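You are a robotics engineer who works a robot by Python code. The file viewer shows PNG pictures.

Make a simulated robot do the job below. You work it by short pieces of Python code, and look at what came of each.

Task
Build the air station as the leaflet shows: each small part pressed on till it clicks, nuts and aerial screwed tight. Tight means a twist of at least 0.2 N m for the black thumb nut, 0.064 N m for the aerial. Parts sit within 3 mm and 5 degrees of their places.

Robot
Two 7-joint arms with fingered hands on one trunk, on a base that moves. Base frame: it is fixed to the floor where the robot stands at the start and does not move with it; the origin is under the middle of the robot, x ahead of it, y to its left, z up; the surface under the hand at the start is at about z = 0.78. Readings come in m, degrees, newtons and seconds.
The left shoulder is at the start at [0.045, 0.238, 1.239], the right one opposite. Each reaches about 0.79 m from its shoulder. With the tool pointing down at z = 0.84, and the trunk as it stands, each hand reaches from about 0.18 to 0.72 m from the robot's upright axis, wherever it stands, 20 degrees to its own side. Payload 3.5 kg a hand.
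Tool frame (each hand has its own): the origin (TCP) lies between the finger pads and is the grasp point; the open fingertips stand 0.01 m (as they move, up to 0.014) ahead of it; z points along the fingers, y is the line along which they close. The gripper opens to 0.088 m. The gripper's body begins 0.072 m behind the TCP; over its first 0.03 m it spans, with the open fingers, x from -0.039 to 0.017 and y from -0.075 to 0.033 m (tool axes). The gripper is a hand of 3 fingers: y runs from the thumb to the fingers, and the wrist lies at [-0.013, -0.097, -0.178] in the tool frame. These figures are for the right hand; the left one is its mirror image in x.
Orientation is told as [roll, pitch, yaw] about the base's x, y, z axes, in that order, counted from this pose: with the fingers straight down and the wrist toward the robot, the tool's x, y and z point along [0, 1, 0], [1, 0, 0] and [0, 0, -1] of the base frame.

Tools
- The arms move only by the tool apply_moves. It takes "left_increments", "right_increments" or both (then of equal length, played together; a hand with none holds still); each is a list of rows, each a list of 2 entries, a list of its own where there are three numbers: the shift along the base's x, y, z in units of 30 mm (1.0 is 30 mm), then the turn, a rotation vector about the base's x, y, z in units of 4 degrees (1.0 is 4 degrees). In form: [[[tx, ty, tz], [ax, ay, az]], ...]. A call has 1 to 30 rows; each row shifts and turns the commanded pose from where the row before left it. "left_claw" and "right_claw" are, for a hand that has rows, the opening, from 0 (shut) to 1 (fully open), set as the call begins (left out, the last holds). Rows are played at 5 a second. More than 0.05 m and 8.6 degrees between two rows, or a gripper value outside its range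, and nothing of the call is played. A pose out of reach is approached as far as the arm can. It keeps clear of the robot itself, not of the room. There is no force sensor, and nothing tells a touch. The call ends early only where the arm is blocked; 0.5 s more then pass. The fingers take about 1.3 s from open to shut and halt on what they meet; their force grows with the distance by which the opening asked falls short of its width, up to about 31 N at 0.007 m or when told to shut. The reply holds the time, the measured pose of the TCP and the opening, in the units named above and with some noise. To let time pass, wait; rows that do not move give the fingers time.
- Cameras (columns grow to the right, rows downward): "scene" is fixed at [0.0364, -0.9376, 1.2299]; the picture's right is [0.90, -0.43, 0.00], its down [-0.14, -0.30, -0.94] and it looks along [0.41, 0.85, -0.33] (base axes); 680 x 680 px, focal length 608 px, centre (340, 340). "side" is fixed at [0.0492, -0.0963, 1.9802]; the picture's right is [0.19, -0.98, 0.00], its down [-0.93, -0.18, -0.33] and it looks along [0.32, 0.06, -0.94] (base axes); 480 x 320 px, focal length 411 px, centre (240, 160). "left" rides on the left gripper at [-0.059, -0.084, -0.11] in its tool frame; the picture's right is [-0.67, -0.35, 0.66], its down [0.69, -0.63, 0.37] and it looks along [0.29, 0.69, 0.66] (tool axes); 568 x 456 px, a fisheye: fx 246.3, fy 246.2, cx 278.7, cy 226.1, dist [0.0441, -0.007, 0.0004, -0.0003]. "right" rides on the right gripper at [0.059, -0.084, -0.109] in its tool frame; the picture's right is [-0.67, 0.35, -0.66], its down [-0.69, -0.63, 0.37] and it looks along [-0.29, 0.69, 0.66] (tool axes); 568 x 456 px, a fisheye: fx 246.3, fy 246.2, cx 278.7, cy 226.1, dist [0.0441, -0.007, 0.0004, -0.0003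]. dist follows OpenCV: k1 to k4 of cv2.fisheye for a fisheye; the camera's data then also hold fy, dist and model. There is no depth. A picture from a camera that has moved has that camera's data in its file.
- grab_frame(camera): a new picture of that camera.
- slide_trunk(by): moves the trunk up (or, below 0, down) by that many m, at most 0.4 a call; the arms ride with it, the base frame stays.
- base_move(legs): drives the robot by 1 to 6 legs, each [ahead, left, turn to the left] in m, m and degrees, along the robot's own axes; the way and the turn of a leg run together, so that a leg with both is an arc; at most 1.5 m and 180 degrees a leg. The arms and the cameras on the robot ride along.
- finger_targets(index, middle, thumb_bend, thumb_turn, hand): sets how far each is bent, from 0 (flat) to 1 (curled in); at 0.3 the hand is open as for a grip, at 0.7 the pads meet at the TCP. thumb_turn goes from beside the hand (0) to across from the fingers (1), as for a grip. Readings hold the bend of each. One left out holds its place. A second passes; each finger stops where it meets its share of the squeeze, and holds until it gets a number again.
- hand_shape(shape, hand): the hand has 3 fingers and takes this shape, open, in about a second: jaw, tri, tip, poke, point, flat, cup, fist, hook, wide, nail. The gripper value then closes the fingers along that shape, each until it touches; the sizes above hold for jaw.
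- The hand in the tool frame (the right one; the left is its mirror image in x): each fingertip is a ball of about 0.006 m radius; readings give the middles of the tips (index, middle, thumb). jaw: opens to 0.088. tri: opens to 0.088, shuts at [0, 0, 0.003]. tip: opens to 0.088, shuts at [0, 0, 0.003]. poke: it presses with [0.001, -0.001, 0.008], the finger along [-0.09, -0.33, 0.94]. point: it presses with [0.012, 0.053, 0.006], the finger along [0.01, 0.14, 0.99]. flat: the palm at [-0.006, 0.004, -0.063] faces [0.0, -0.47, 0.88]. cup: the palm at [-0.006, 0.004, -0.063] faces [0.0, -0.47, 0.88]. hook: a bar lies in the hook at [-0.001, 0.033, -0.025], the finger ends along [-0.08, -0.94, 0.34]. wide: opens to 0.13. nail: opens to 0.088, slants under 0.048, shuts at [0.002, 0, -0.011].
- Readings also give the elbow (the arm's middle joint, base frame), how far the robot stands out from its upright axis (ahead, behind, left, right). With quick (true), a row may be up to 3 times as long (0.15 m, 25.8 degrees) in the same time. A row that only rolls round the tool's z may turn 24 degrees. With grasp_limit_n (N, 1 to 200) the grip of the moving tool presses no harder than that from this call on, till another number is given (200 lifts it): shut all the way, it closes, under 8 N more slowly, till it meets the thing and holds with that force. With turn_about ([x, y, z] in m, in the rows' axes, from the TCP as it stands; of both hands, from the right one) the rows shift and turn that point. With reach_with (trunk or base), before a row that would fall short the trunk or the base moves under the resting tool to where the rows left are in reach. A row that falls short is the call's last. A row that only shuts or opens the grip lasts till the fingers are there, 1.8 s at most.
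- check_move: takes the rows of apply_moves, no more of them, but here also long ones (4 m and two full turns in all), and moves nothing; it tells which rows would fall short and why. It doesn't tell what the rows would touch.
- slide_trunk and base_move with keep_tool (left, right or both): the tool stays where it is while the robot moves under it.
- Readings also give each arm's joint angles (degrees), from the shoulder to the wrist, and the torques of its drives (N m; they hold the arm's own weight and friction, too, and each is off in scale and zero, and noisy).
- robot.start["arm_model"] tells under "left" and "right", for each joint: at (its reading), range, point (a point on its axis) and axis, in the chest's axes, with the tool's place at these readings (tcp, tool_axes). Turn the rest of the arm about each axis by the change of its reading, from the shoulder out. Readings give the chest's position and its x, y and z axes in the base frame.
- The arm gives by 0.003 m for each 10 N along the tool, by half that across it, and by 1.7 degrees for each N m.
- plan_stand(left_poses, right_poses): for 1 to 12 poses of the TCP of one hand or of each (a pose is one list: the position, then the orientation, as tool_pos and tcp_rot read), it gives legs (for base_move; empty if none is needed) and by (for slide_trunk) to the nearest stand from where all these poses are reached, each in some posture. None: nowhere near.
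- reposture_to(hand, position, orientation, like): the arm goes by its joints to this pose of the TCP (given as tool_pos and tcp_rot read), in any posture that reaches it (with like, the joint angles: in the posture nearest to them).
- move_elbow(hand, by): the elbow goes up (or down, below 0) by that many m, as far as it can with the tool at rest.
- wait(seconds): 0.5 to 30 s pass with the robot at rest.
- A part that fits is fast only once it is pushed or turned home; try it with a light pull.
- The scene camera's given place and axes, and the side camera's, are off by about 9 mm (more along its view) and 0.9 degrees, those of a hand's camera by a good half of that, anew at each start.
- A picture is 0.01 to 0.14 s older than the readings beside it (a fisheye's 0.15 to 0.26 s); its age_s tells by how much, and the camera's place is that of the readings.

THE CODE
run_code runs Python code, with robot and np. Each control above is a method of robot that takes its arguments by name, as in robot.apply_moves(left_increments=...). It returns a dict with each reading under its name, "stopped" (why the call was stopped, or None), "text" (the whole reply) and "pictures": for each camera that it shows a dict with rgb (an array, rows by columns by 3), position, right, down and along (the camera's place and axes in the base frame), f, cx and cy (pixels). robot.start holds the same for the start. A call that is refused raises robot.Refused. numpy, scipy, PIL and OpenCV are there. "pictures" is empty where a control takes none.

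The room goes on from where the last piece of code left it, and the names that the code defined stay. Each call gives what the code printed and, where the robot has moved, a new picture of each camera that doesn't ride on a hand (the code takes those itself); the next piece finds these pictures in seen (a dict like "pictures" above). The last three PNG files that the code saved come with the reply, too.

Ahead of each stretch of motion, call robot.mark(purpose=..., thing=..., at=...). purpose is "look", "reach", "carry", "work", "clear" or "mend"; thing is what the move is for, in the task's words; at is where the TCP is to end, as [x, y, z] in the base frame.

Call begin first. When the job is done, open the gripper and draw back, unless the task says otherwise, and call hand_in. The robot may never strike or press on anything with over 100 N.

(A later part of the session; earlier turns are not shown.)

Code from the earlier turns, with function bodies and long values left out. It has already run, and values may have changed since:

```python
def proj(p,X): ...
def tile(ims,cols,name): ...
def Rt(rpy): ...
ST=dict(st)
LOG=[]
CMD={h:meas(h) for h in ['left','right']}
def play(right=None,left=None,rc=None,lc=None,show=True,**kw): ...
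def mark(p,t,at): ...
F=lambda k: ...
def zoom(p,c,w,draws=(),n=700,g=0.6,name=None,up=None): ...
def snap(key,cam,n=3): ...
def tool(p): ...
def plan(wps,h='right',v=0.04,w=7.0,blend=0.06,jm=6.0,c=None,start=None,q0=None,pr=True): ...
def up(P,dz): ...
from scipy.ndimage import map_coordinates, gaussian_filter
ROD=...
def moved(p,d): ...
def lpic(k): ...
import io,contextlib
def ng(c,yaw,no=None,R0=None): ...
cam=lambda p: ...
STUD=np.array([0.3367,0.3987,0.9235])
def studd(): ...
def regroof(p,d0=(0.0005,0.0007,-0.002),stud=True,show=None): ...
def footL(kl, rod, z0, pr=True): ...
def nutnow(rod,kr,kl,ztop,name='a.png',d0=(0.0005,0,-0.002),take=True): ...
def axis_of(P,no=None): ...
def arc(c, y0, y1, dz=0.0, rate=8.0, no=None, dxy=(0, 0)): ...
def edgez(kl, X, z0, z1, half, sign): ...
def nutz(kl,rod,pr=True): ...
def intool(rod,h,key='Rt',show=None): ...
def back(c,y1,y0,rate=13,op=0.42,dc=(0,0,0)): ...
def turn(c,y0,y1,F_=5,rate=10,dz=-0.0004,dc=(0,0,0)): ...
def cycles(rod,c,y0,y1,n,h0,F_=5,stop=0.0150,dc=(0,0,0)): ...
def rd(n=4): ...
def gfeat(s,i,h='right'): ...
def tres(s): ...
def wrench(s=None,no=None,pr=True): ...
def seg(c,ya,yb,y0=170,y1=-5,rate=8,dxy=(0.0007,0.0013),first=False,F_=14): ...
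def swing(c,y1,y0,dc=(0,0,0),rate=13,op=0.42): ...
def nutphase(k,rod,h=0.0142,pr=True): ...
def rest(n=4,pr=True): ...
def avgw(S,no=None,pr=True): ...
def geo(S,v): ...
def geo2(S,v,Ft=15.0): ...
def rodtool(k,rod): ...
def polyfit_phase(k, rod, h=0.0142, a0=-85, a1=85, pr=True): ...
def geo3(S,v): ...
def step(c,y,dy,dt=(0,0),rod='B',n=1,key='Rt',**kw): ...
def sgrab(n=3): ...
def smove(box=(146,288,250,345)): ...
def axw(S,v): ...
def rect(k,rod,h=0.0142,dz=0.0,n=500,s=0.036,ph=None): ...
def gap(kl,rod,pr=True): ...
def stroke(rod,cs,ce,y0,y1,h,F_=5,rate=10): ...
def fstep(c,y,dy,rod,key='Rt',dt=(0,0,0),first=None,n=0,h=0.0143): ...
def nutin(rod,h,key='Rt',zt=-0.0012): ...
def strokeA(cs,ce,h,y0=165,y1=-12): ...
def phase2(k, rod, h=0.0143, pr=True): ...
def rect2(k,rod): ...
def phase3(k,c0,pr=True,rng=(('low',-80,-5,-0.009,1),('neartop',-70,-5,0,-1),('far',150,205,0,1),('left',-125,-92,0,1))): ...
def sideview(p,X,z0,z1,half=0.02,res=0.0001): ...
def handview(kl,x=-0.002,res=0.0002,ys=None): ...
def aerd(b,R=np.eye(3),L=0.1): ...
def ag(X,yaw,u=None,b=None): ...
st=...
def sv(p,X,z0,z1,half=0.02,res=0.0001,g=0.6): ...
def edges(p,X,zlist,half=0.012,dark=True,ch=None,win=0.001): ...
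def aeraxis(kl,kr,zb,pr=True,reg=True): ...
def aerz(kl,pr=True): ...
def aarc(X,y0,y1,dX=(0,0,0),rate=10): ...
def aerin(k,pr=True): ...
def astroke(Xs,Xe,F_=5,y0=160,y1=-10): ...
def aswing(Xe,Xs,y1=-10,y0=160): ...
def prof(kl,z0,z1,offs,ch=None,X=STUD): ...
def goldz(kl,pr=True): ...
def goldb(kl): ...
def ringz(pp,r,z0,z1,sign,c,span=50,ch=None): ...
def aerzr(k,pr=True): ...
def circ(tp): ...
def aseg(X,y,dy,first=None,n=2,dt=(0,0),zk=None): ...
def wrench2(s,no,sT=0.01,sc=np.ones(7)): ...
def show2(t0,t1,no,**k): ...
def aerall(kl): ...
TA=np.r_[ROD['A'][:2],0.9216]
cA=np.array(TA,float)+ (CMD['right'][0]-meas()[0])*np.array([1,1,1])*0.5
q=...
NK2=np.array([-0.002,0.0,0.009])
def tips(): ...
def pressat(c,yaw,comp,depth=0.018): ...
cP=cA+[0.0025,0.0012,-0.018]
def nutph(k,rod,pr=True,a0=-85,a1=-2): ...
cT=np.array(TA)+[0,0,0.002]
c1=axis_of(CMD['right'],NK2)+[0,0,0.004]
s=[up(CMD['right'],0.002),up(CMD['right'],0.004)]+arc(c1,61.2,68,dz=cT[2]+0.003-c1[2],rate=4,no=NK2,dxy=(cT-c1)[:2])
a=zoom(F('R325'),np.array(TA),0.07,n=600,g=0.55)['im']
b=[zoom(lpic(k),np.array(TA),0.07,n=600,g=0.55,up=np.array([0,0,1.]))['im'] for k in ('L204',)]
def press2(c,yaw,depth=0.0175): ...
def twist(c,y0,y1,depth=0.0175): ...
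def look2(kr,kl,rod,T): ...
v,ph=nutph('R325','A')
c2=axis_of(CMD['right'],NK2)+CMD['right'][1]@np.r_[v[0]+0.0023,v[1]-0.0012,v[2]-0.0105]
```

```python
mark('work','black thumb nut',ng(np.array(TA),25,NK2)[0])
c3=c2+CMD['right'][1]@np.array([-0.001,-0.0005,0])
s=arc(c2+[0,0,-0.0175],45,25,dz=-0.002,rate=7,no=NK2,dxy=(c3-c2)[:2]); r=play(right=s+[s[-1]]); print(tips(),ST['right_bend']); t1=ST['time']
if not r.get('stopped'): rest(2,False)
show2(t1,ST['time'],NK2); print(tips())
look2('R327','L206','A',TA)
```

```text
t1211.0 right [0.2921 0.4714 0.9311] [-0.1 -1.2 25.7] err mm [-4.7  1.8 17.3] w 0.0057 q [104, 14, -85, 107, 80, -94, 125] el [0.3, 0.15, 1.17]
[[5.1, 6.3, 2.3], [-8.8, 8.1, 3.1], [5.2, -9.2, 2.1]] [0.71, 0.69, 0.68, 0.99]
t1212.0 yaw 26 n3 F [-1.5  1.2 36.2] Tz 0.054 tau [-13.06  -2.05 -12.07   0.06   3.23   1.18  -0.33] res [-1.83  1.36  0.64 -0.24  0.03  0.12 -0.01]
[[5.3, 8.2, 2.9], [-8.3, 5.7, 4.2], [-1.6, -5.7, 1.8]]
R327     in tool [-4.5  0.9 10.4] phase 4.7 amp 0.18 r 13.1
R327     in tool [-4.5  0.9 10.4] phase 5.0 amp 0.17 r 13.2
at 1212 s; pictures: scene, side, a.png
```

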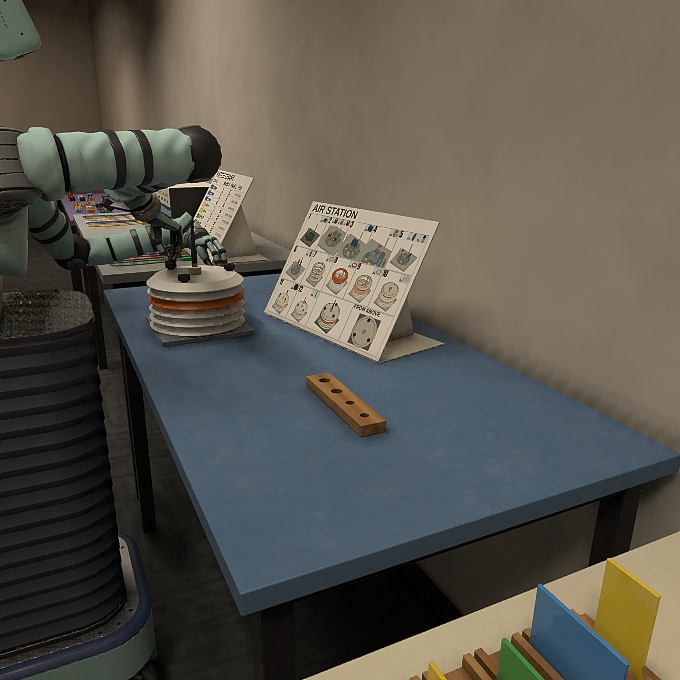

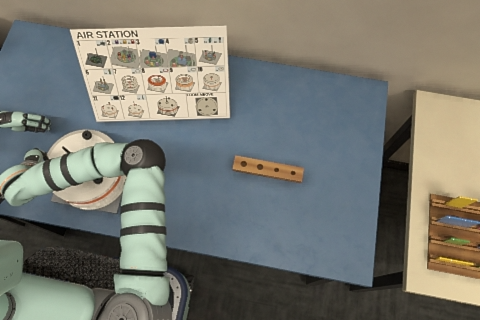

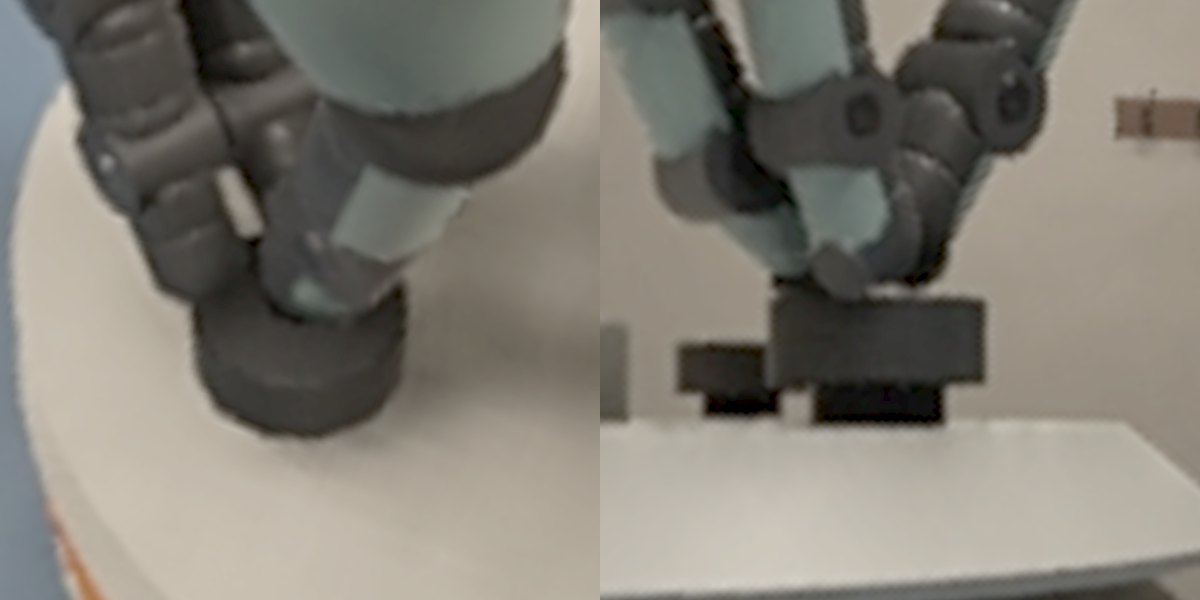

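```python
for s in LOG:
    if s['time']>=1183:
        w,_=wrench2(s,NK2); Rm=Rt(s['right_tcp_rot'])
        print('%.1f'%s['time'],s['right_tool_pos'],s['right_tcp_rot'],(np.array(s['right_fingertips'])*1000).round(1).tolist(),(Rm.T@w[:3]).round(1),'%.2f'%w[5],'t7 %.2f'%tres(s)[6])
r=robot.grab_frame(camera='right'); print({k:v for k,v in r.items() if k in ('time','right_fingertips')})
```

```text
1183.8 [0.2951, 0.467, 0.9379] [0.1, -0.3, 55.3] [[5.0, 21.7, 3.5], [-10.7, 22.0, 2.4], [-0.1, -21.1, 2.1]] [-0.3 -0.4 -0.3] -0.05 t7 0.03
1185.7 [0.2953, 0.4707, 0.9317] [-0.1, -0.8, 55.3] [[4.9, 12.5, 3.2], [-9.9, 6.5, 2.5], [0.6, -13.5, 2.0]] [-0.4 -6.9 12.7] -0.09 t7 -0.08
1187.1 [0.2949, 0.4675, 0.9341] [0.1, -0.2, 55.1] [[4.9, 3.9, 3.1], [-8.5, 1.0, 2.5], [0.1, -3.9, 2.4]] [0.2 0.3 0.1] -0.01 t7 0.02
1190.0 [0.2939, 0.4656, 0.9328] [0.3, -0.3, 55.2] [[6.1, 8.6, 2.6], [-8.7, 7.5, 2.5], [-0.2, -6.8, 1.8]] [-2.   2.7 21.5] 0.03 t7 -0.20
1191.3 [0.2925, 0.4678, 0.9319] [0.2, -0.2, 55.2] [[5.0, 5.3, 2.4], [-8.7, 7.5, 2.5], [-2.2, -6.8, 1.8]] [-0.9  5.6 34.4] 0.11 t7 -0.28
1191.8 [0.293, 0.468, 0.9322] [0.2, -0.2, 55.2] [[5.2, 9.1, 3.1], [-9.7, 7.9, 2.5], [-2.3, -8.3, 2.0]] [-0.3  4.8 33.9] 0.05 t7 -0.22
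1192.3 [0.2933, 0.4692, 0.9326] [0.2, -0.3, 55.2] [[4.5, 7.2, 2.9], [-10.0, 6.5, 2.6], [0.0, -9.9, 1.6]] [-0.4  3.3 34.2] -0.05 t7 -0.16
1192.8 [0.2932, 0.4687, 0.9329] [0.2, -0.3, 55.3] [[5.0, 7.4, 4.1], [-9.5, 7.6, 2.8], [-0.3, -8.0, 2.8]] [-0.7  3.3 34.5] -0.05 t7 -0.17
1194.4 [0.2944, 0.4693, 0.933] [0.0, -0.5, 30.5] [[5.0, 7.1, 2.9], [-8.1, 6.9, 3.0], [-1.7, -10.7, 2.7]] [ 6.7  5.5 39.3] 0.01 t7 0.01
1194.9 [0.2968, 0.4706, 0.9314] [0.4, -1.0, 30.4] [[4.2, 5.5, 1.8], [-9.6, 7.0, 2.4], [4.5, -12.3, 4.0]] [ 5.8  1.5 37. ] 0.12 t7 -0.12
1195.4 [0.2966, 0.4705, 0.9316] [0.4, -1.2, 30.4] [[5.3, 6.2, 3.0], [-9.5, 6.0, 2.9], [2.7, -11.8, 3.5]] [ 6.3  2.3 38.1] 0.17 t7 -0.15
1195.9 [0.2964, 0.4704, 0.9316] [0.5, -1.5, 30.2] [[5.3, 6.2, 3.0], [-9.5, 6.0, 2.9], [3.1, -12.1, 2.2]] [ 6.   2.5 37.8] 0.21 t7 -0.19
1197.8 [0.2938, 0.4684, 0.9337] [0.1, -0.3, 30.2] [[4.8, 7.0, 3.4], [-9.0, 7.7, 4.0], [0.2, -8.0, 2.4]] [0.5 0.6 0.7] 0.01 t7 0.01
1198.8 [0.2939, 0.469, 0.9386] [0.1, -0.3, 30.2] [[5.1, 22.6, 2.4], [-9.1, 21.6, 2.7], [1.5, -22.0, 2.1]] [0.6 0.5 0.5] -0.01 t7 0.03
1200.4 [0.2949, 0.4679, 0.9348] [-0.1, -0.1, 72.3] [[4.2, 4.9, 3.2], [-8.8, 5.4, 3.0], [0.5, -8.1, 1.8]] [-0.   1.4  0.9] -0.07 t7 0.06
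1202.3 [0.2956, 0.4706, 0.9332] [0.2, 0.0, 71.9] [[5.8, 7.1, 4.1], [-9.5, 6.9, 3.2], [-1.2, -9.1, 3.6]] [0.8 0.2 4.8] -0.03 t7 0.03
1203.6 [0.299, 0.4734, 0.9306] [0.3, -0.4, 61.2] [[5.2, 4.8, 2.7], [-9.0, 4.5, 2.4], [-0.4, -4.5, 0.7]] [-0.6 -1.8  3.7] -0.03 t7 -0.03
1205.1 [0.2947, 0.4658, 0.9359] [-0.3, -0.1, 68.3] [[4.6, 6.9, 3.8], [-8.9, 7.8, 2.5], [0.8, -9.1, 2.2]] [ 0.1 -0.7 -1. ] 0.06 t7 -0.04
1206.5 [0.2945, 0.4667, 0.9332] [-0.3, -0.4, 68.0] [[5.0, 7.9, 2.4], [-8.9, 7.8, 2.5], [-0.3, -8.2, 1.2]] [ 1.7 -1.3 19.7] 0.04 t7 -0.10
1207.6 [0.2942, 0.4668, 0.9331] [-0.2, -0.4, 68.0] [[4.7, 6.9, 3.5], [-9.3, 7.3, 2.4], [-0.1, -8.8, 1.7]] [-0.4 -1.7 28.6] 0.04 t7 -0.23
1209.3 [0.2949, 0.4702, 0.9321] [-0.3, -0.7, 45.3] [[4.9, 3.2, 2.5], [-8.3, 7.6, 2.1], [-1.9, -10.1, 2.8]] [-1.4 -0.5 28.1] -0.16 t7 -0.11
1211.0 [0.2921, 0.4714, 0.9311] [-0.1, -1.2, 25.7] [[5.1, 6.3, 2.3], [-8.8, 8.1, 3.1], [5.2, -9.2, 2.1]] [-2.3  2.5 34.4] 0.01 t7 -0.29
1211.5 [0.293, 0.4711, 0.9338] [-0.2, -1.1, 25.5] [[5.1, 10.3, 3.7], [-8.9, 8.4, 4.5], [-1.2, -7.1, 3.4]] [-1.3  1.5 37.2] 0.08 t7 -0.35
1212.0 [0.2938, 0.4711, 0.9327] [-0.2, -1.3, 25.5] [[5.3, 8.2, 2.9], [-8.3, 5.7, 4.2], [-1.6, -5.7, 1.8]] [-0.8 -0.3 37. ] 0.08 t7 -0.34
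{}
at 1212 s; pictures: none, as the robot has not moved
```

```python
def liftswing(c,y1,y0,rc=None,h=0.004):
    c0=axis_of(CMD['right'],NK2); ct=c+[0,0,h]
    s=[ng(c0+(ct-c0)*u,y1,NK2) for u in (0.3,0.7,0.95)]+arc(ct,y1,y0,rate=10,no=NK2); return play(right=s+[s[-1]]*2,rc=rc)
mark('reach','black thumb nut',ng(np.array(TA)+[0,0,0.005],62,NK2)[0])
liftswing(c2,25,62,h=0.003); print(tips()); look2('R328','L207','A',TA)
```

```text
t1214.5 right [0.2949 0.4681 0.9377] [-0.3 -0.1 62. ] err mm [-0.6 -1.7  1.4] w 0.0025 q [96, 22, -79, 108, 77, -70, 72] el [0.3, 0.09, 1.14]
[[5.2, 8.1, 3.3], [-9.5, 7.9, 2.6], [0.8, -8.3, 2.9]]
R328     in tool [-3.3  1.1 15.1] phase 4.0 amp 0.12 r 12.8
R328     in tool [-3.3  1.1 15.1] phase 4.4 amp 0.20 r 12.9
at 1214 s; pictures: scene, side, a.png
```

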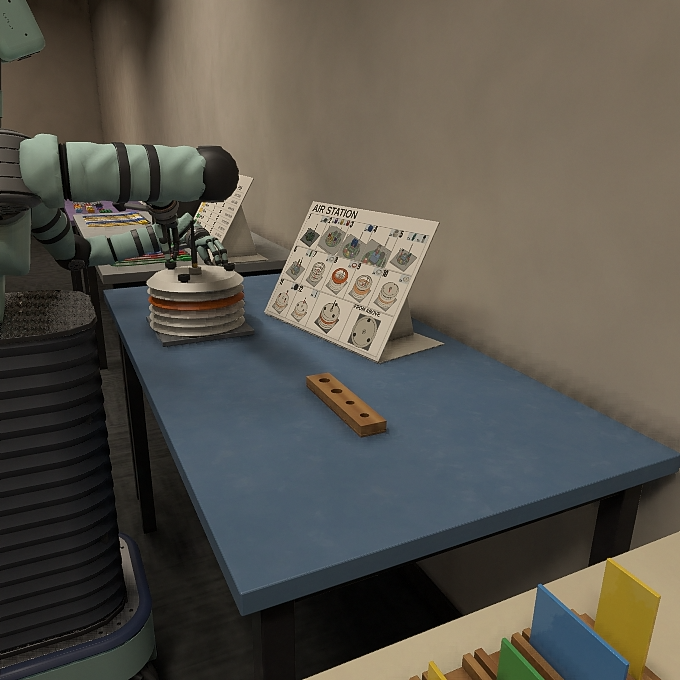

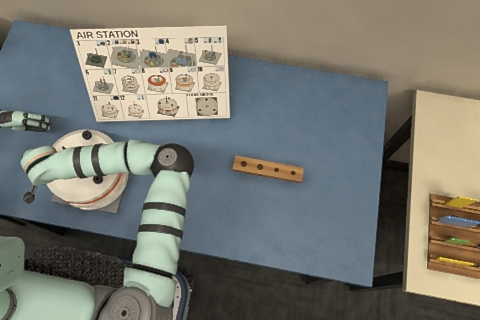

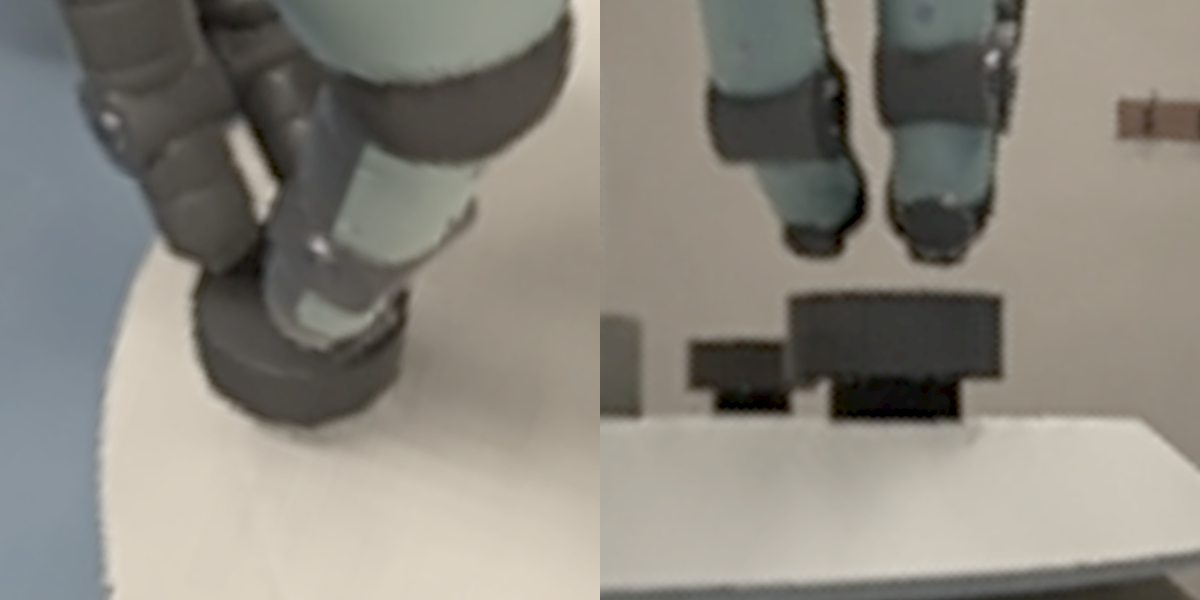

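```python
def aim(v): return axis_of(CMD['right'],NK2)+CMD['right'][1]@np.r_[v[0]+0.0023,v[1]-0.0012,v[2]-0.0107]
def topstroke(c,y0,y1,depth=0.0185,rate=7):
    mark('work','black thumb nut',ng(c,y1,NK2)[0])
    r=play(right=[ng(c+[0,0,z],y0,NK2) for z in (0.0015,-0.001,-0.004,-0.007,-0.010,-0.011)],show=False)
    if r.get('stopped'): return False
    s=[ng(c+[0,0,z],y0,NK2) for z in (-0.013,-0.016)]+arc(c+[0,0,-depth],y0,y1,rate=rate,no=NK2)
    r=play(right=s+[s[-1]]); print(tips()); show2(ST['time'],ST['time'],NK2); return not r.get('stopped')
v,ph=nutph('R328','A'); c2=aim(v); print(c2)
ok=topstroke(c2,62,27); look2('R329','L208','A',TA)
```

```text
R328     in tool [-3.3  1.1 15.1] phase 4.0 amp 0.12 r 12.8
[0.2981 0.4683 0.9228]
t1218.7 right [0.2955 0.4657 0.9331] [-0.1 -0.4 27.1] err mm [-1.7 -4.4 19.8] w 0.0024 q [101, 14, -82, 107, 80, -96, 121] el [0.29, 0.14, 1.16]
[[5.2, 5.8, 2.7], [-9.2, 6.9, 3.4], [-3.4, -7.9, 2.4]]
t1218.7 yaw 27 n1 F [ 9.5  6.2 39.7] Tz 0.229 tau [-13.07  -4.23 -10.78   0.2    2.57   2.74  -0.06] res [-1.8   2.64  0.51  0.1  -0.    0.25 -0.02]
R329     in tool [0.6 1.3 9.6] phase 4.3 amp 0.18 r 13.0
R329     in tool [0.6 1.3 9.6] phase 4.7 amp 0.13 r 13.2
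at 1219 s; pictures: scene, side, a.png
```

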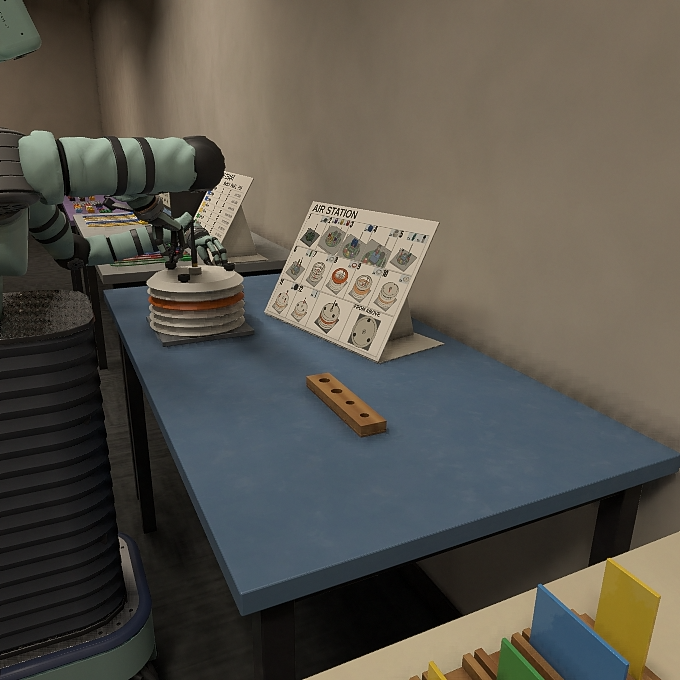

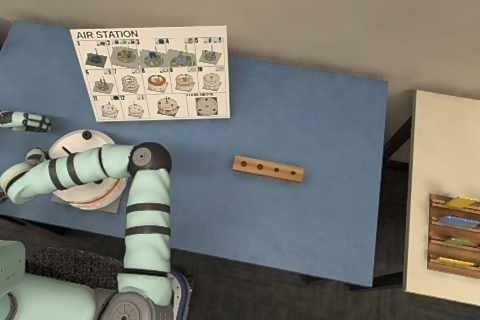

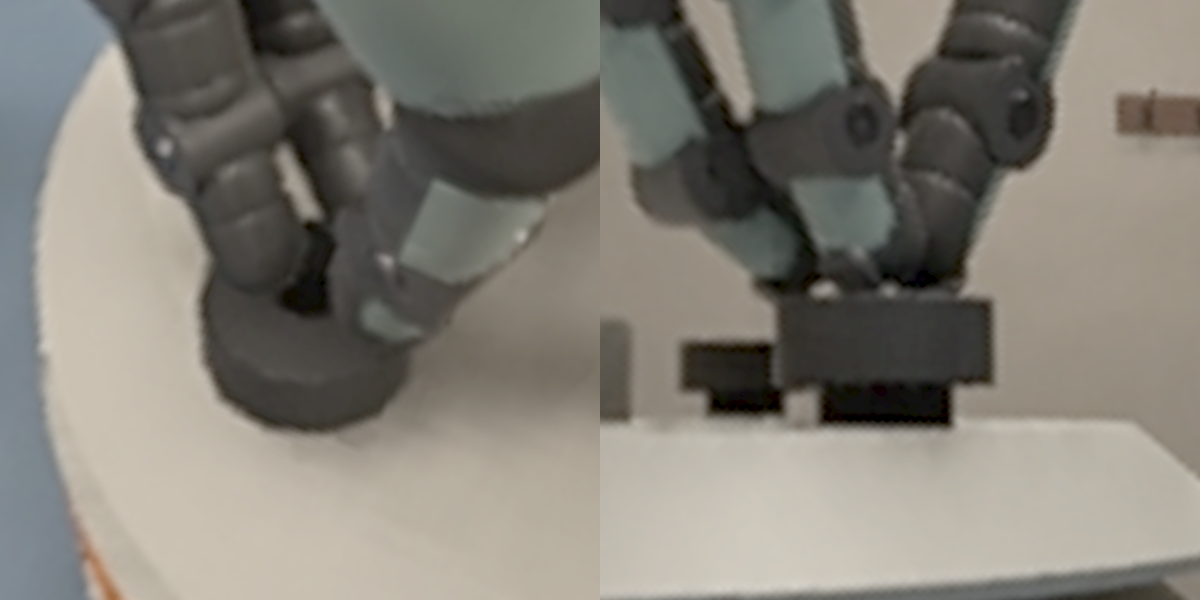

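```python
print(ST["right joints allow a turn about the tool's z of"], [j['range'] for j in robot.start['arm_model']['right']['joints']] if 'joints' in robot.start['arm_model']['right'] else robot.start['arm_model']['right'].keys())
mark('work','black thumb nut',ng(np.array(TA),15,NK2)[0])
s=arc(c2+[0,0,-0.0185],27,15,rate=6,no=NK2); r=play(right=s+[s[-1]]); print(tips()); show2(ST['time'],ST['time'],NK2); look2('R330','L209','A',TA)
```

```text
[40.0, -160.0] dict_keys(['at', 'range', 'point', 'axis', 'slides', 'tcp', 'tool_axes'])
STOPPED stopped in row 5 (right hand): the arm was blocked; the commanded pose is now the measured one
time: 1220.0
left_tool_pos: [0.4271, 0.5456, 0.8796]
left_tcp_rot: [0.1, -40.3, -75.0]
left_gripper_width: 0.0173
left_shape: jaw
left_bend: [0.62, 0.62, 0.62, 1.0]
left_fingertips: [[-0.0049, 0.015, 0.0033], [0.0096, 0.0149, 0.0033], [0.0002, -0.0159, 0.003]]
left_joint angles: [24.7, 37.5, 2.1, 85.8, 136.3, -90.1, -46.4]
left_joint torques: [7.0, 6.98, 5.68, 2.82, 0.35, 0.28, -0.08]
left_elbow: [0.0993, 0.7245, 0.9141]
right_tool_pos: [0.2998, 0.4681, 0.9325]
right_tcp_rot: [-0.3, 0.0, 17.4]
right_gripper_width: 0.0035
right_shape: jaw
right_bend: [0.63, 0.7, 0.68, 0.92]
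right_fingertips: [[
t1220.0 right [0.2998 0.4681 0.9325] [-0.3  0.  17.4] err mm [0. 0. 0.] w 0.0035 q [104, 12, -83, 105, 85, -103, 134] el [0.29, 0.16, 1.17]
[[5.1, 12.3, 5.7], [-9.2, 6.9, 3.4], [13.3, -11.5, 2.4]]
t1220.0 yaw 17 n1 F [ 1.2 -0.8  3.5] Tz 0.056 tau [-0.33 -1.17 -1.09  0.49  0.42  0.46 -0.03] res [ 0.79  0.03 -0.22 -0.02  0.    0.02  0.  ]
R330     in tool [ 0.4 -4.   9.4] phase 12.1 amp 0.51 r 13.8
R330     in tool [ 0.4 -4.   9.4] phase 4.1 amp 0.29 r 13.8
at 1220 s; pictures: scene, side, a.png
```

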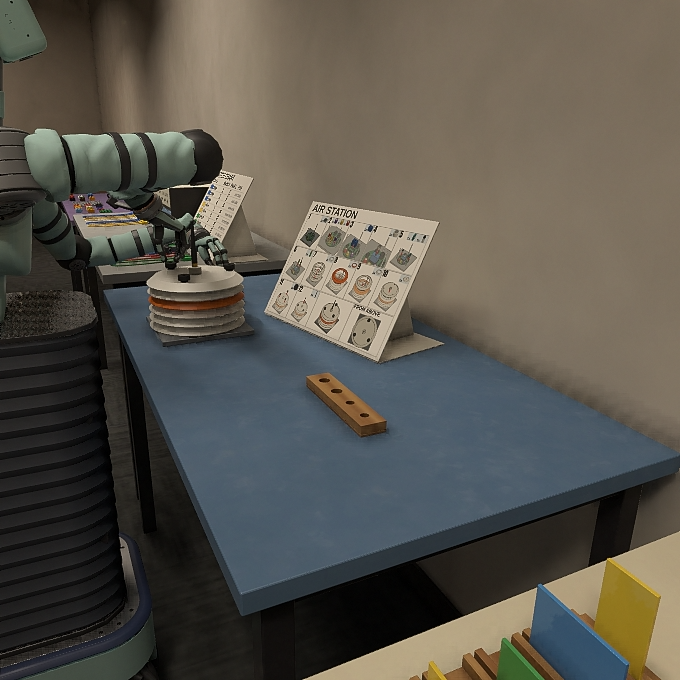

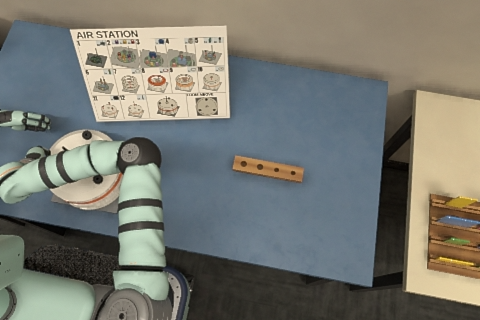

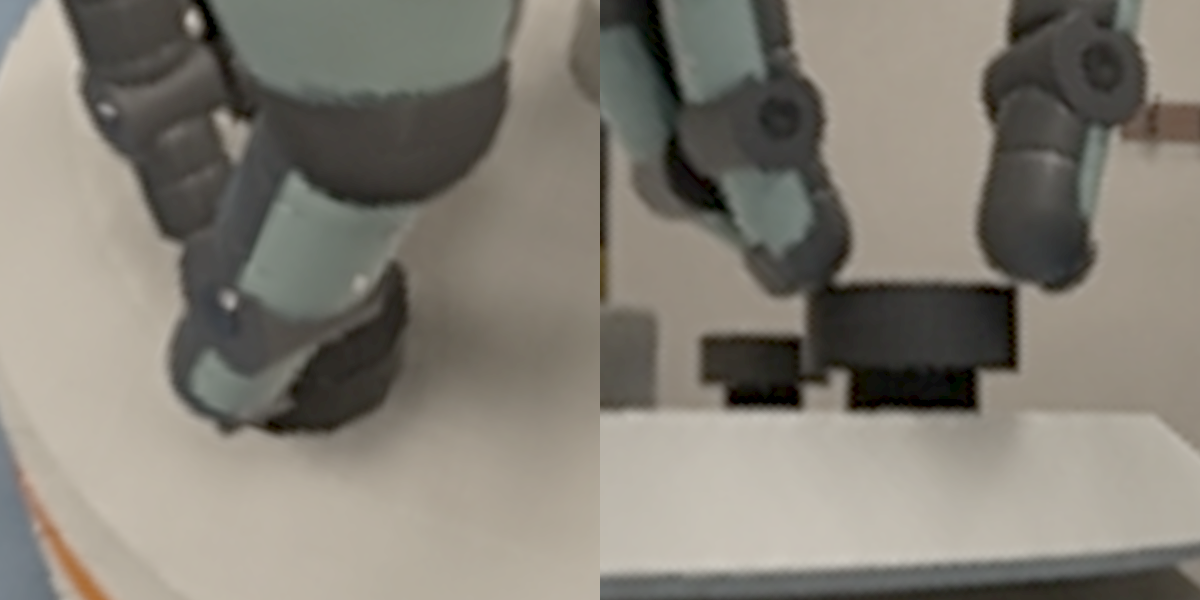

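```python
P=CMD['right']; mark('clear','black thumb nut',P[0]+[-0.004,0,0.012])
c0=axis_of(P,NK2); ct=np.array(TA)+[0,0,0.013]
s=[up(P,0.002),up(P,0.006)]+arc(c0+[0,0,0.006],17.4,30,dz=ct[2]-c0[2]-0.006,rate=6,no=NK2,dxy=(ct-c0)[:2])
play(right=s+[s[-1]]*2,rc=0.2); print(tips()); look2('R331','L210','A',TA); nutphase('R331','A'); phase2('R331','A'); tile([rect('R323','A'),rect('R331','A')],2,'b.png')
```

```text
t1221.8 right [0.294  0.4691 0.9429] [-0.1 -0.2 30.1] err mm [-2.3 -0.1 -0.7] w 0.0183 q [101, 15, -80, 108, 80, -96, 118] el [0.3, 0.14, 1.16]
[[4.8, 14.7, 2.7], [-9.6, 14.9, 3.2], [-1.1, -14.9, 1.8]]
R331     in tool [-2.8  0.7 20.9] phase 29.9 amp 0.19 r 12.9
R331     in tool [-2.8  0.7 20.9] phase 0.2 amp 0.22 r 13.0
    in tool [-1.9  1.3 20.9] phase 3.3 amp 0.18
R331 ['low 3.9 (0.18)', 'neartop 3.4 (0.17)', 'far 28.0 (0.25)', 'left 4.1 (0.16)']
at 1222 s; pictures: scene, side, a.png, b.png
```

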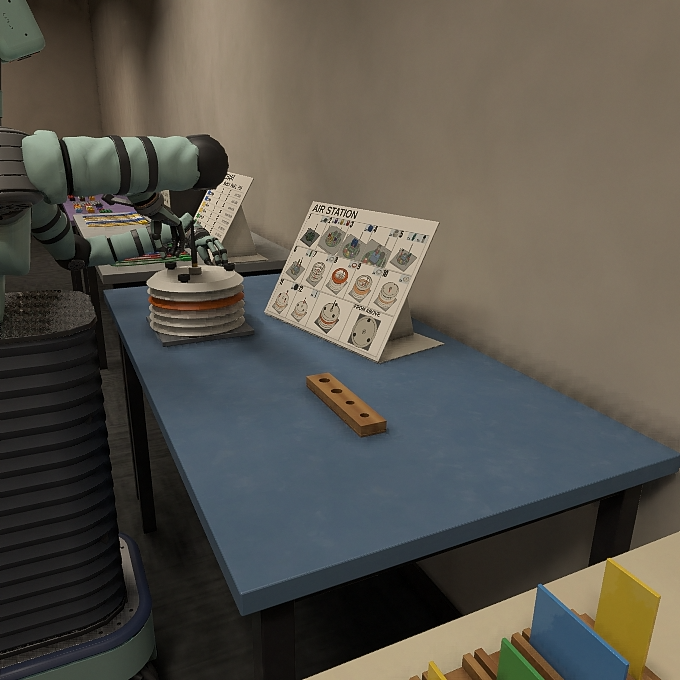

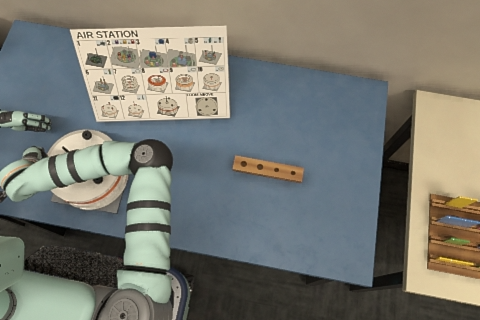

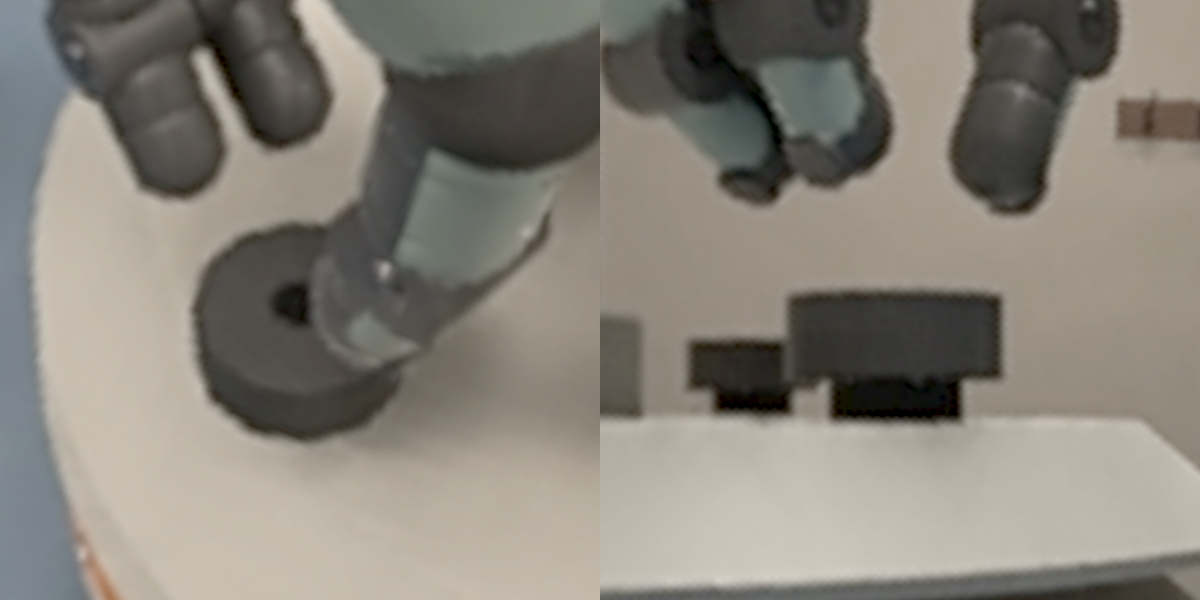

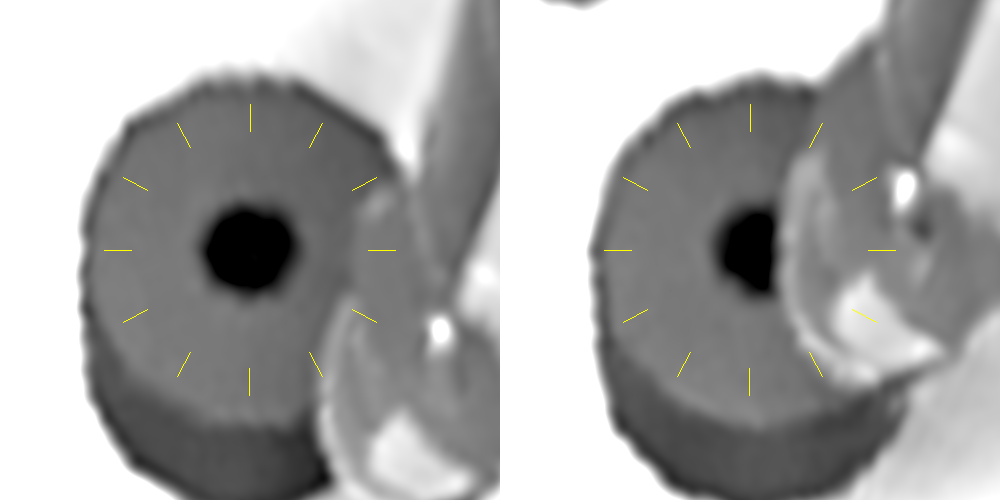

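```python
def boxd(P,lo,hi): return np.linalg.norm(np.maximum(np.maximum(np.array(lo)-P,P-np.array(hi)),0),axis=-1)
def segd(P,a,b):
    a=np.array(a);b=np.array(b); t=np.clip((P-a)@(b-a)/((b-a)@(b-a)),0,1); return np.linalg.norm(P-a-t[:,None]*(b-a),axis=-1)
AX=np.array([[STUD[0],STUD[1],z] for z in np.arange(0.925,1.0245,0.004)]+[[STUD[0],STUD[1],1.0235]])
def aclear(poses):
    o=[]
    for p,Rm in poses:
        P=(AX-p)@Rm
        o.append(min(boxd(P,(-0.024,-0.057,-0.109),(0.02,0.062,0.009)).min(),boxd(P,(-0.039,-0.075,-0.102),(0.017,0.033,-0.072)).min(),segd(P,(-0.011,-0.045,-0.125),(-0.013,-0.097,-0.178)).min()-0.042,segd(P,(0.059,-0.084,-0.109),(0.03,-0.09,-0.14)).min()-0.025)-0.004)
    return (np.array(o)*1000).round().astype(int)
TC=np.r_[ROD['C'][:2],0.9216]; TB=np.r_[ROD['B'][:2],0.9216]
wC=[(np.array([0.305,0.475,1.0]),Rt((0,0,45))),(np.array([0.355,0.46,1.04]),Rt((0,0,80))),(np.array([0.412,0.415,1.01]),Rt((0,0,115))),ng(TC+[0,0,0.007],125,NK2)]
sC=plan(wC,blend=0.04); print(aclear(sC)); print(aclear([ng(TC,y,NK2) for y in range(135,70,-5)])); print(aclear([ng(TB,y,NK2) for y in range(170,30,-10)]))
for nm,T,ys in (('C',TC,(125,100,80)),('B',TB,(160,140,115,90,60))):
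    q=plan.q if nm=='C' else q; st=sC[-1] if nm=='C' else st
    for y in ys:
        P=ng(T,y,NK2); plan([P],start=st,q0=q,pr=False); q=plan.q; st=P; print(nm,y,q.round())
```

```text
rows 29 q2 max 24 q range [83, 15, -80, 60, 80, -104, -36] [101, 24, -51, 108, 133, -78, 118] end [83, 15, -52, 60, 133, -104, -36] ikerr 0.0001 elbow z min 1.08 end el [0.29 0.11 1.08]
[38 39 41 44 47 44 39 32 25 17  9  2  1  2  1  0 -3  0  8 17 25 34 41 46 48 48 44 40 38]
[30 34 38 42 45 47 49 51 51 52 50 44 37]
[27 34 36 35 32 27 24 24 14  7 10 11 10  7]
C 125 [  83.   15.  -52.   60.  132. -103.  -36.]
C 100 [ 78.  22. -54.  77. 115. -85. -14.]
C 80 [ 78.  26. -57.  87.  99. -76.  11.]
B 160 [  78.   26.  -59.   91.  149. -117.  -41.]
B 140 [  73.   31.  -55.   98.  138. -104.  -30.]
B 115 [ 69.  36. -53. 109. 120. -89. -10.]
B 90 [ 67.  40. -54. 119. 100. -81.  18.]
B 60 [ 68.  40. -58. 128.  80. -88.  62.]
at 1222 s; pictures: none, as the robot has not moved
```

```python
wC=[(np.array([0.290,0.478,1.03]),Rt((0,0,42))),(np.array([0.35,0.465,1.075]),Rt((0,0,78))),(np.array([0.42,0.415,1.04]),Rt((0,0,112))),ng(TC+[0,0,0.008],122,NK2)]
sC=plan(wC,blend=0.04,jm=7.5); cl=aclear(sC); print(cl)
if cl.min()>=14:
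    mark('reach','black thumb nut',sC[-1][0]); play(right=sC+[sC[-1]]*2,rc=0.035); print(tips()); look2('R332','L211','C',TC)
```

```text
rows 24 q2 max 23 q range [81, 14, -80, 62, 80, -105, -31] [104, 23, -47, 109, 131, -83, 118] end [81, 14, -48, 62, 129, -105, -31] ikerr 0.0001 elbow z min 1.07 end el [0.29 0.11 1.07]
[40 51 59 57 52 46 38 31 27 25 27 29 30 29 29 32 38 46 51 55 54 48 43 40]
t1227.6 right [0.4113 0.3967 0.9373] [  0.    0.  122.2] err mm [-1.3 -2.1 -1.3] w 0.004 q [81, 15, -49, 64, 129, -104, -31] el [0.29, 0.1, 1.07]
[[4.7, 6.6, 3.0], [-8.7, 8.2, 3.6], [0.2, -7.0, 1.7]]
R332     in tool [-3.7  1.3 13.9] phase 28.2 amp 0.12 r 12.2
R332     in tool [-3.7  1.3 13.9] phase 27.4 amp 0.13 r 12.3
at 1228 s; pictures: scene, side, a.png
```

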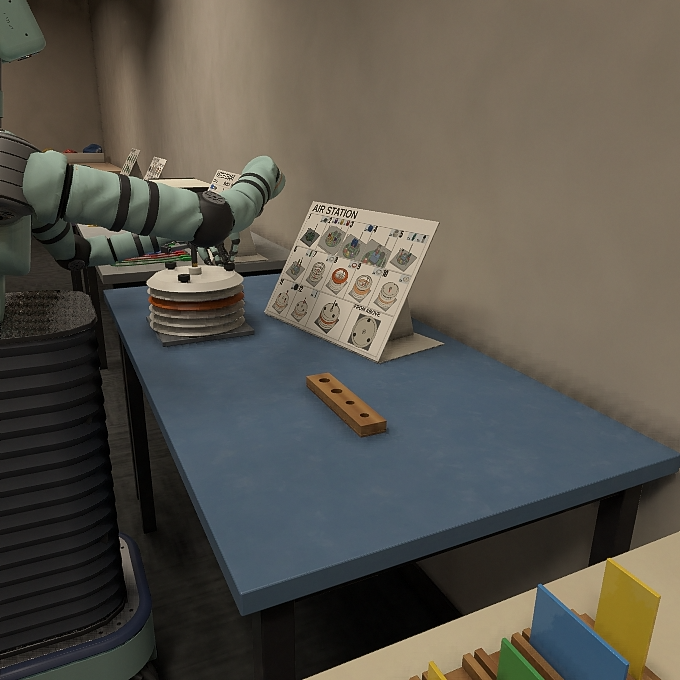

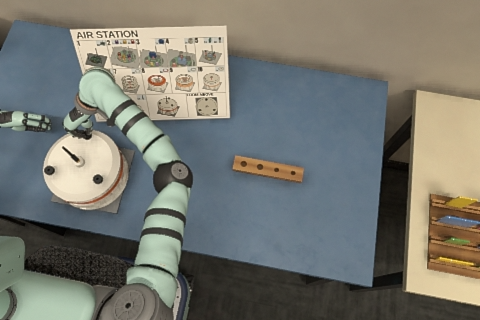

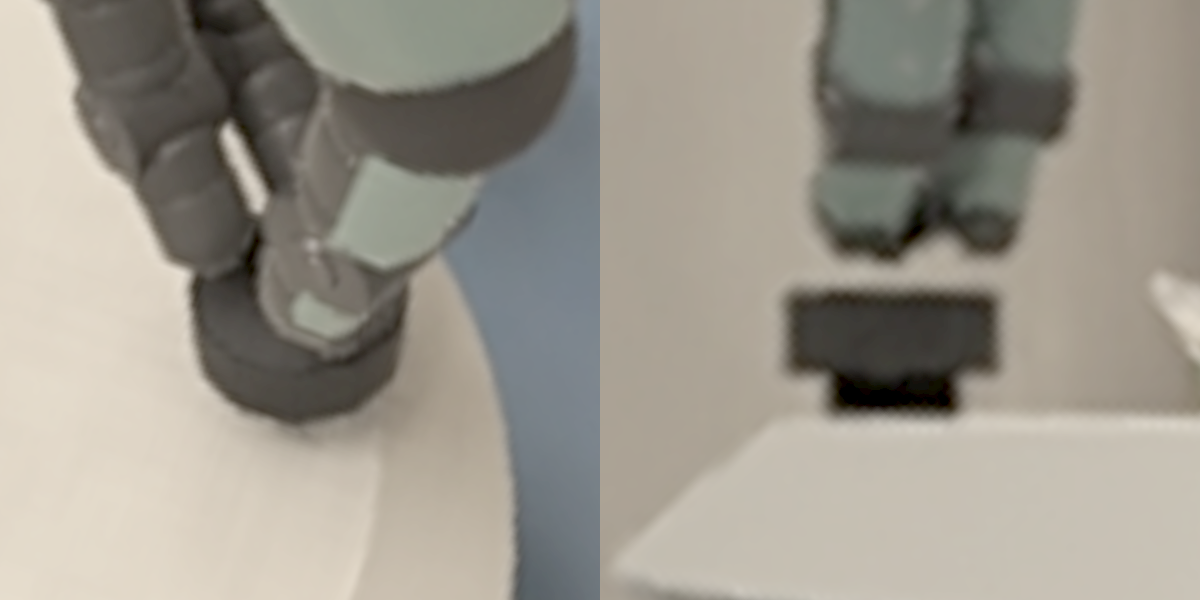

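```python
v,ph=nutph('R332','C'); c2=aim(v); print(c2)
ok=topstroke(c2,122,84,depth=0.018); look2('R333','L212','C',TC)
```

```text
R332     in tool [-3.7  1.3 13.9] phase 28.2 amp 0.12 r 12.2
[0.4154 0.4007 0.9264]
t1231.5 right [0.4111 0.4001 0.9315] [-0.4 -0.6 84.5] err mm [-2.4 -0.8 14.1] w 0.004 q [76, 23, -52, 85, 101, -80, 6] el [0.29, 0.05, 1.05]
[[4.7, 5.6, 1.6], [-9.0, 7.5, 3.1], [1.2, -11.5, 2.8]]
t1231.5 yaw 84 n1 F [ 3.  -6.1 22.7] Tz -0.031 tau [-12.24  -0.78  -7.99  -2.71  -0.69  -3.1   -0.05] res [-1.33 -2.25  1.31  0.4  -0.15 -0.22  0.02]
R333     in tool [-2.3  0.2  9.1] phase 27.5 amp 0.26 r 12.3
R333     in tool [-2.3  0.2  9.1] phase 27.5 amp 0.13 r 12.3
at 1231 s; pictures: scene, side, a.png
```

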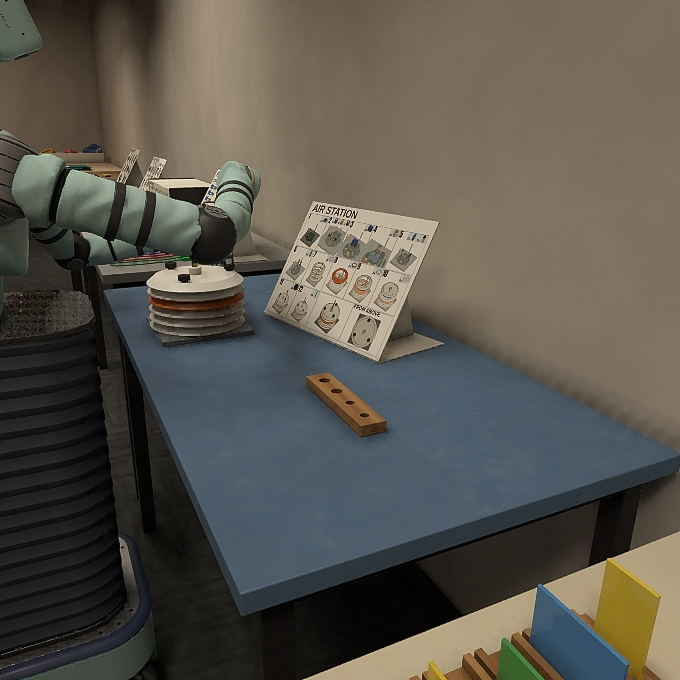

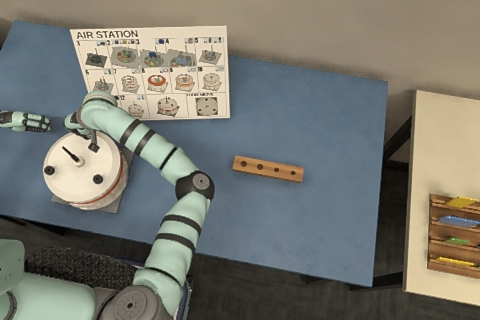

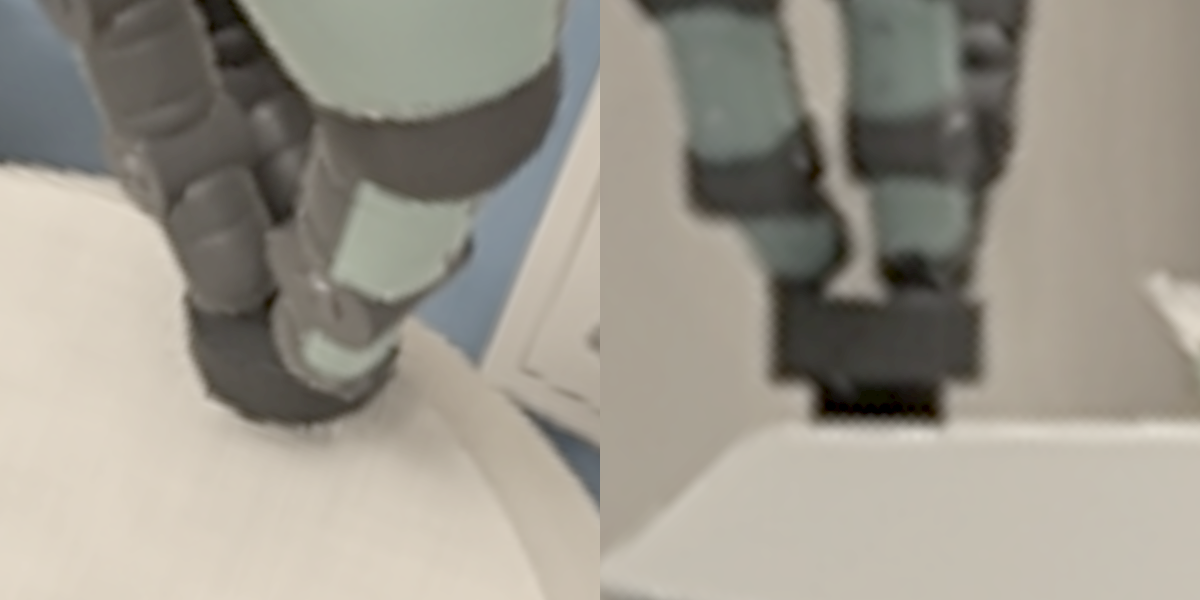

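```python
print(aclear([ng(TC,y,NK2) for y in (80,75,70,65)]))
mark('work','black thumb nut',ng(TC,72,NK2)[0])
cP=c2+[0,0,-0.018]; dd=CMD['right'][1]@np.array([0,0.001,0])
s=[ng(cP+dd*u+[0,0,-0.0035*u],84,NK2) for u in (0.6,1.0)]+arc(cP+dd+[0,0,-0.0035],84,72,rate=5,no=NK2)
r=play(right=s+[s[-1]]); print(tips()); show2(ST['time'],ST['time'],NK2); look2('R334','L213','C',TC)
```

```text
[44 37 31 24]
t1233.4 right [0.4107 0.4003 0.9322] [-0.2 -0.8 72.3] err mm [-2.9 -2.  18.3] w 0.0021 q [75, 25, -54, 90, 91, -78, 22] el [0.29, 0.04, 1.05]
[[5.0, 7.8, 3.1], [-10.2, 8.2, 3.9], [-2.3, -8.7, 2.5]]
t1233.4 yaw 72 n1 F [-0.1 -3.  30.3] Tz -0.074 tau [-14.43  -1.32 -10.69  -4.03  -0.48  -3.25  -0.15] res [-1.03 -2.48  1.11  0.35 -0.14 -0.26  0.02]
R334     in tool [-3.9  0.9  9.9] phase 27.4 amp 0.13 r 12.7
R334     in tool [-3.9  0.9  9.9] phase 1.0 amp 0.11 r 12.7
at 1233 s; pictures: scene, side, a.png
```

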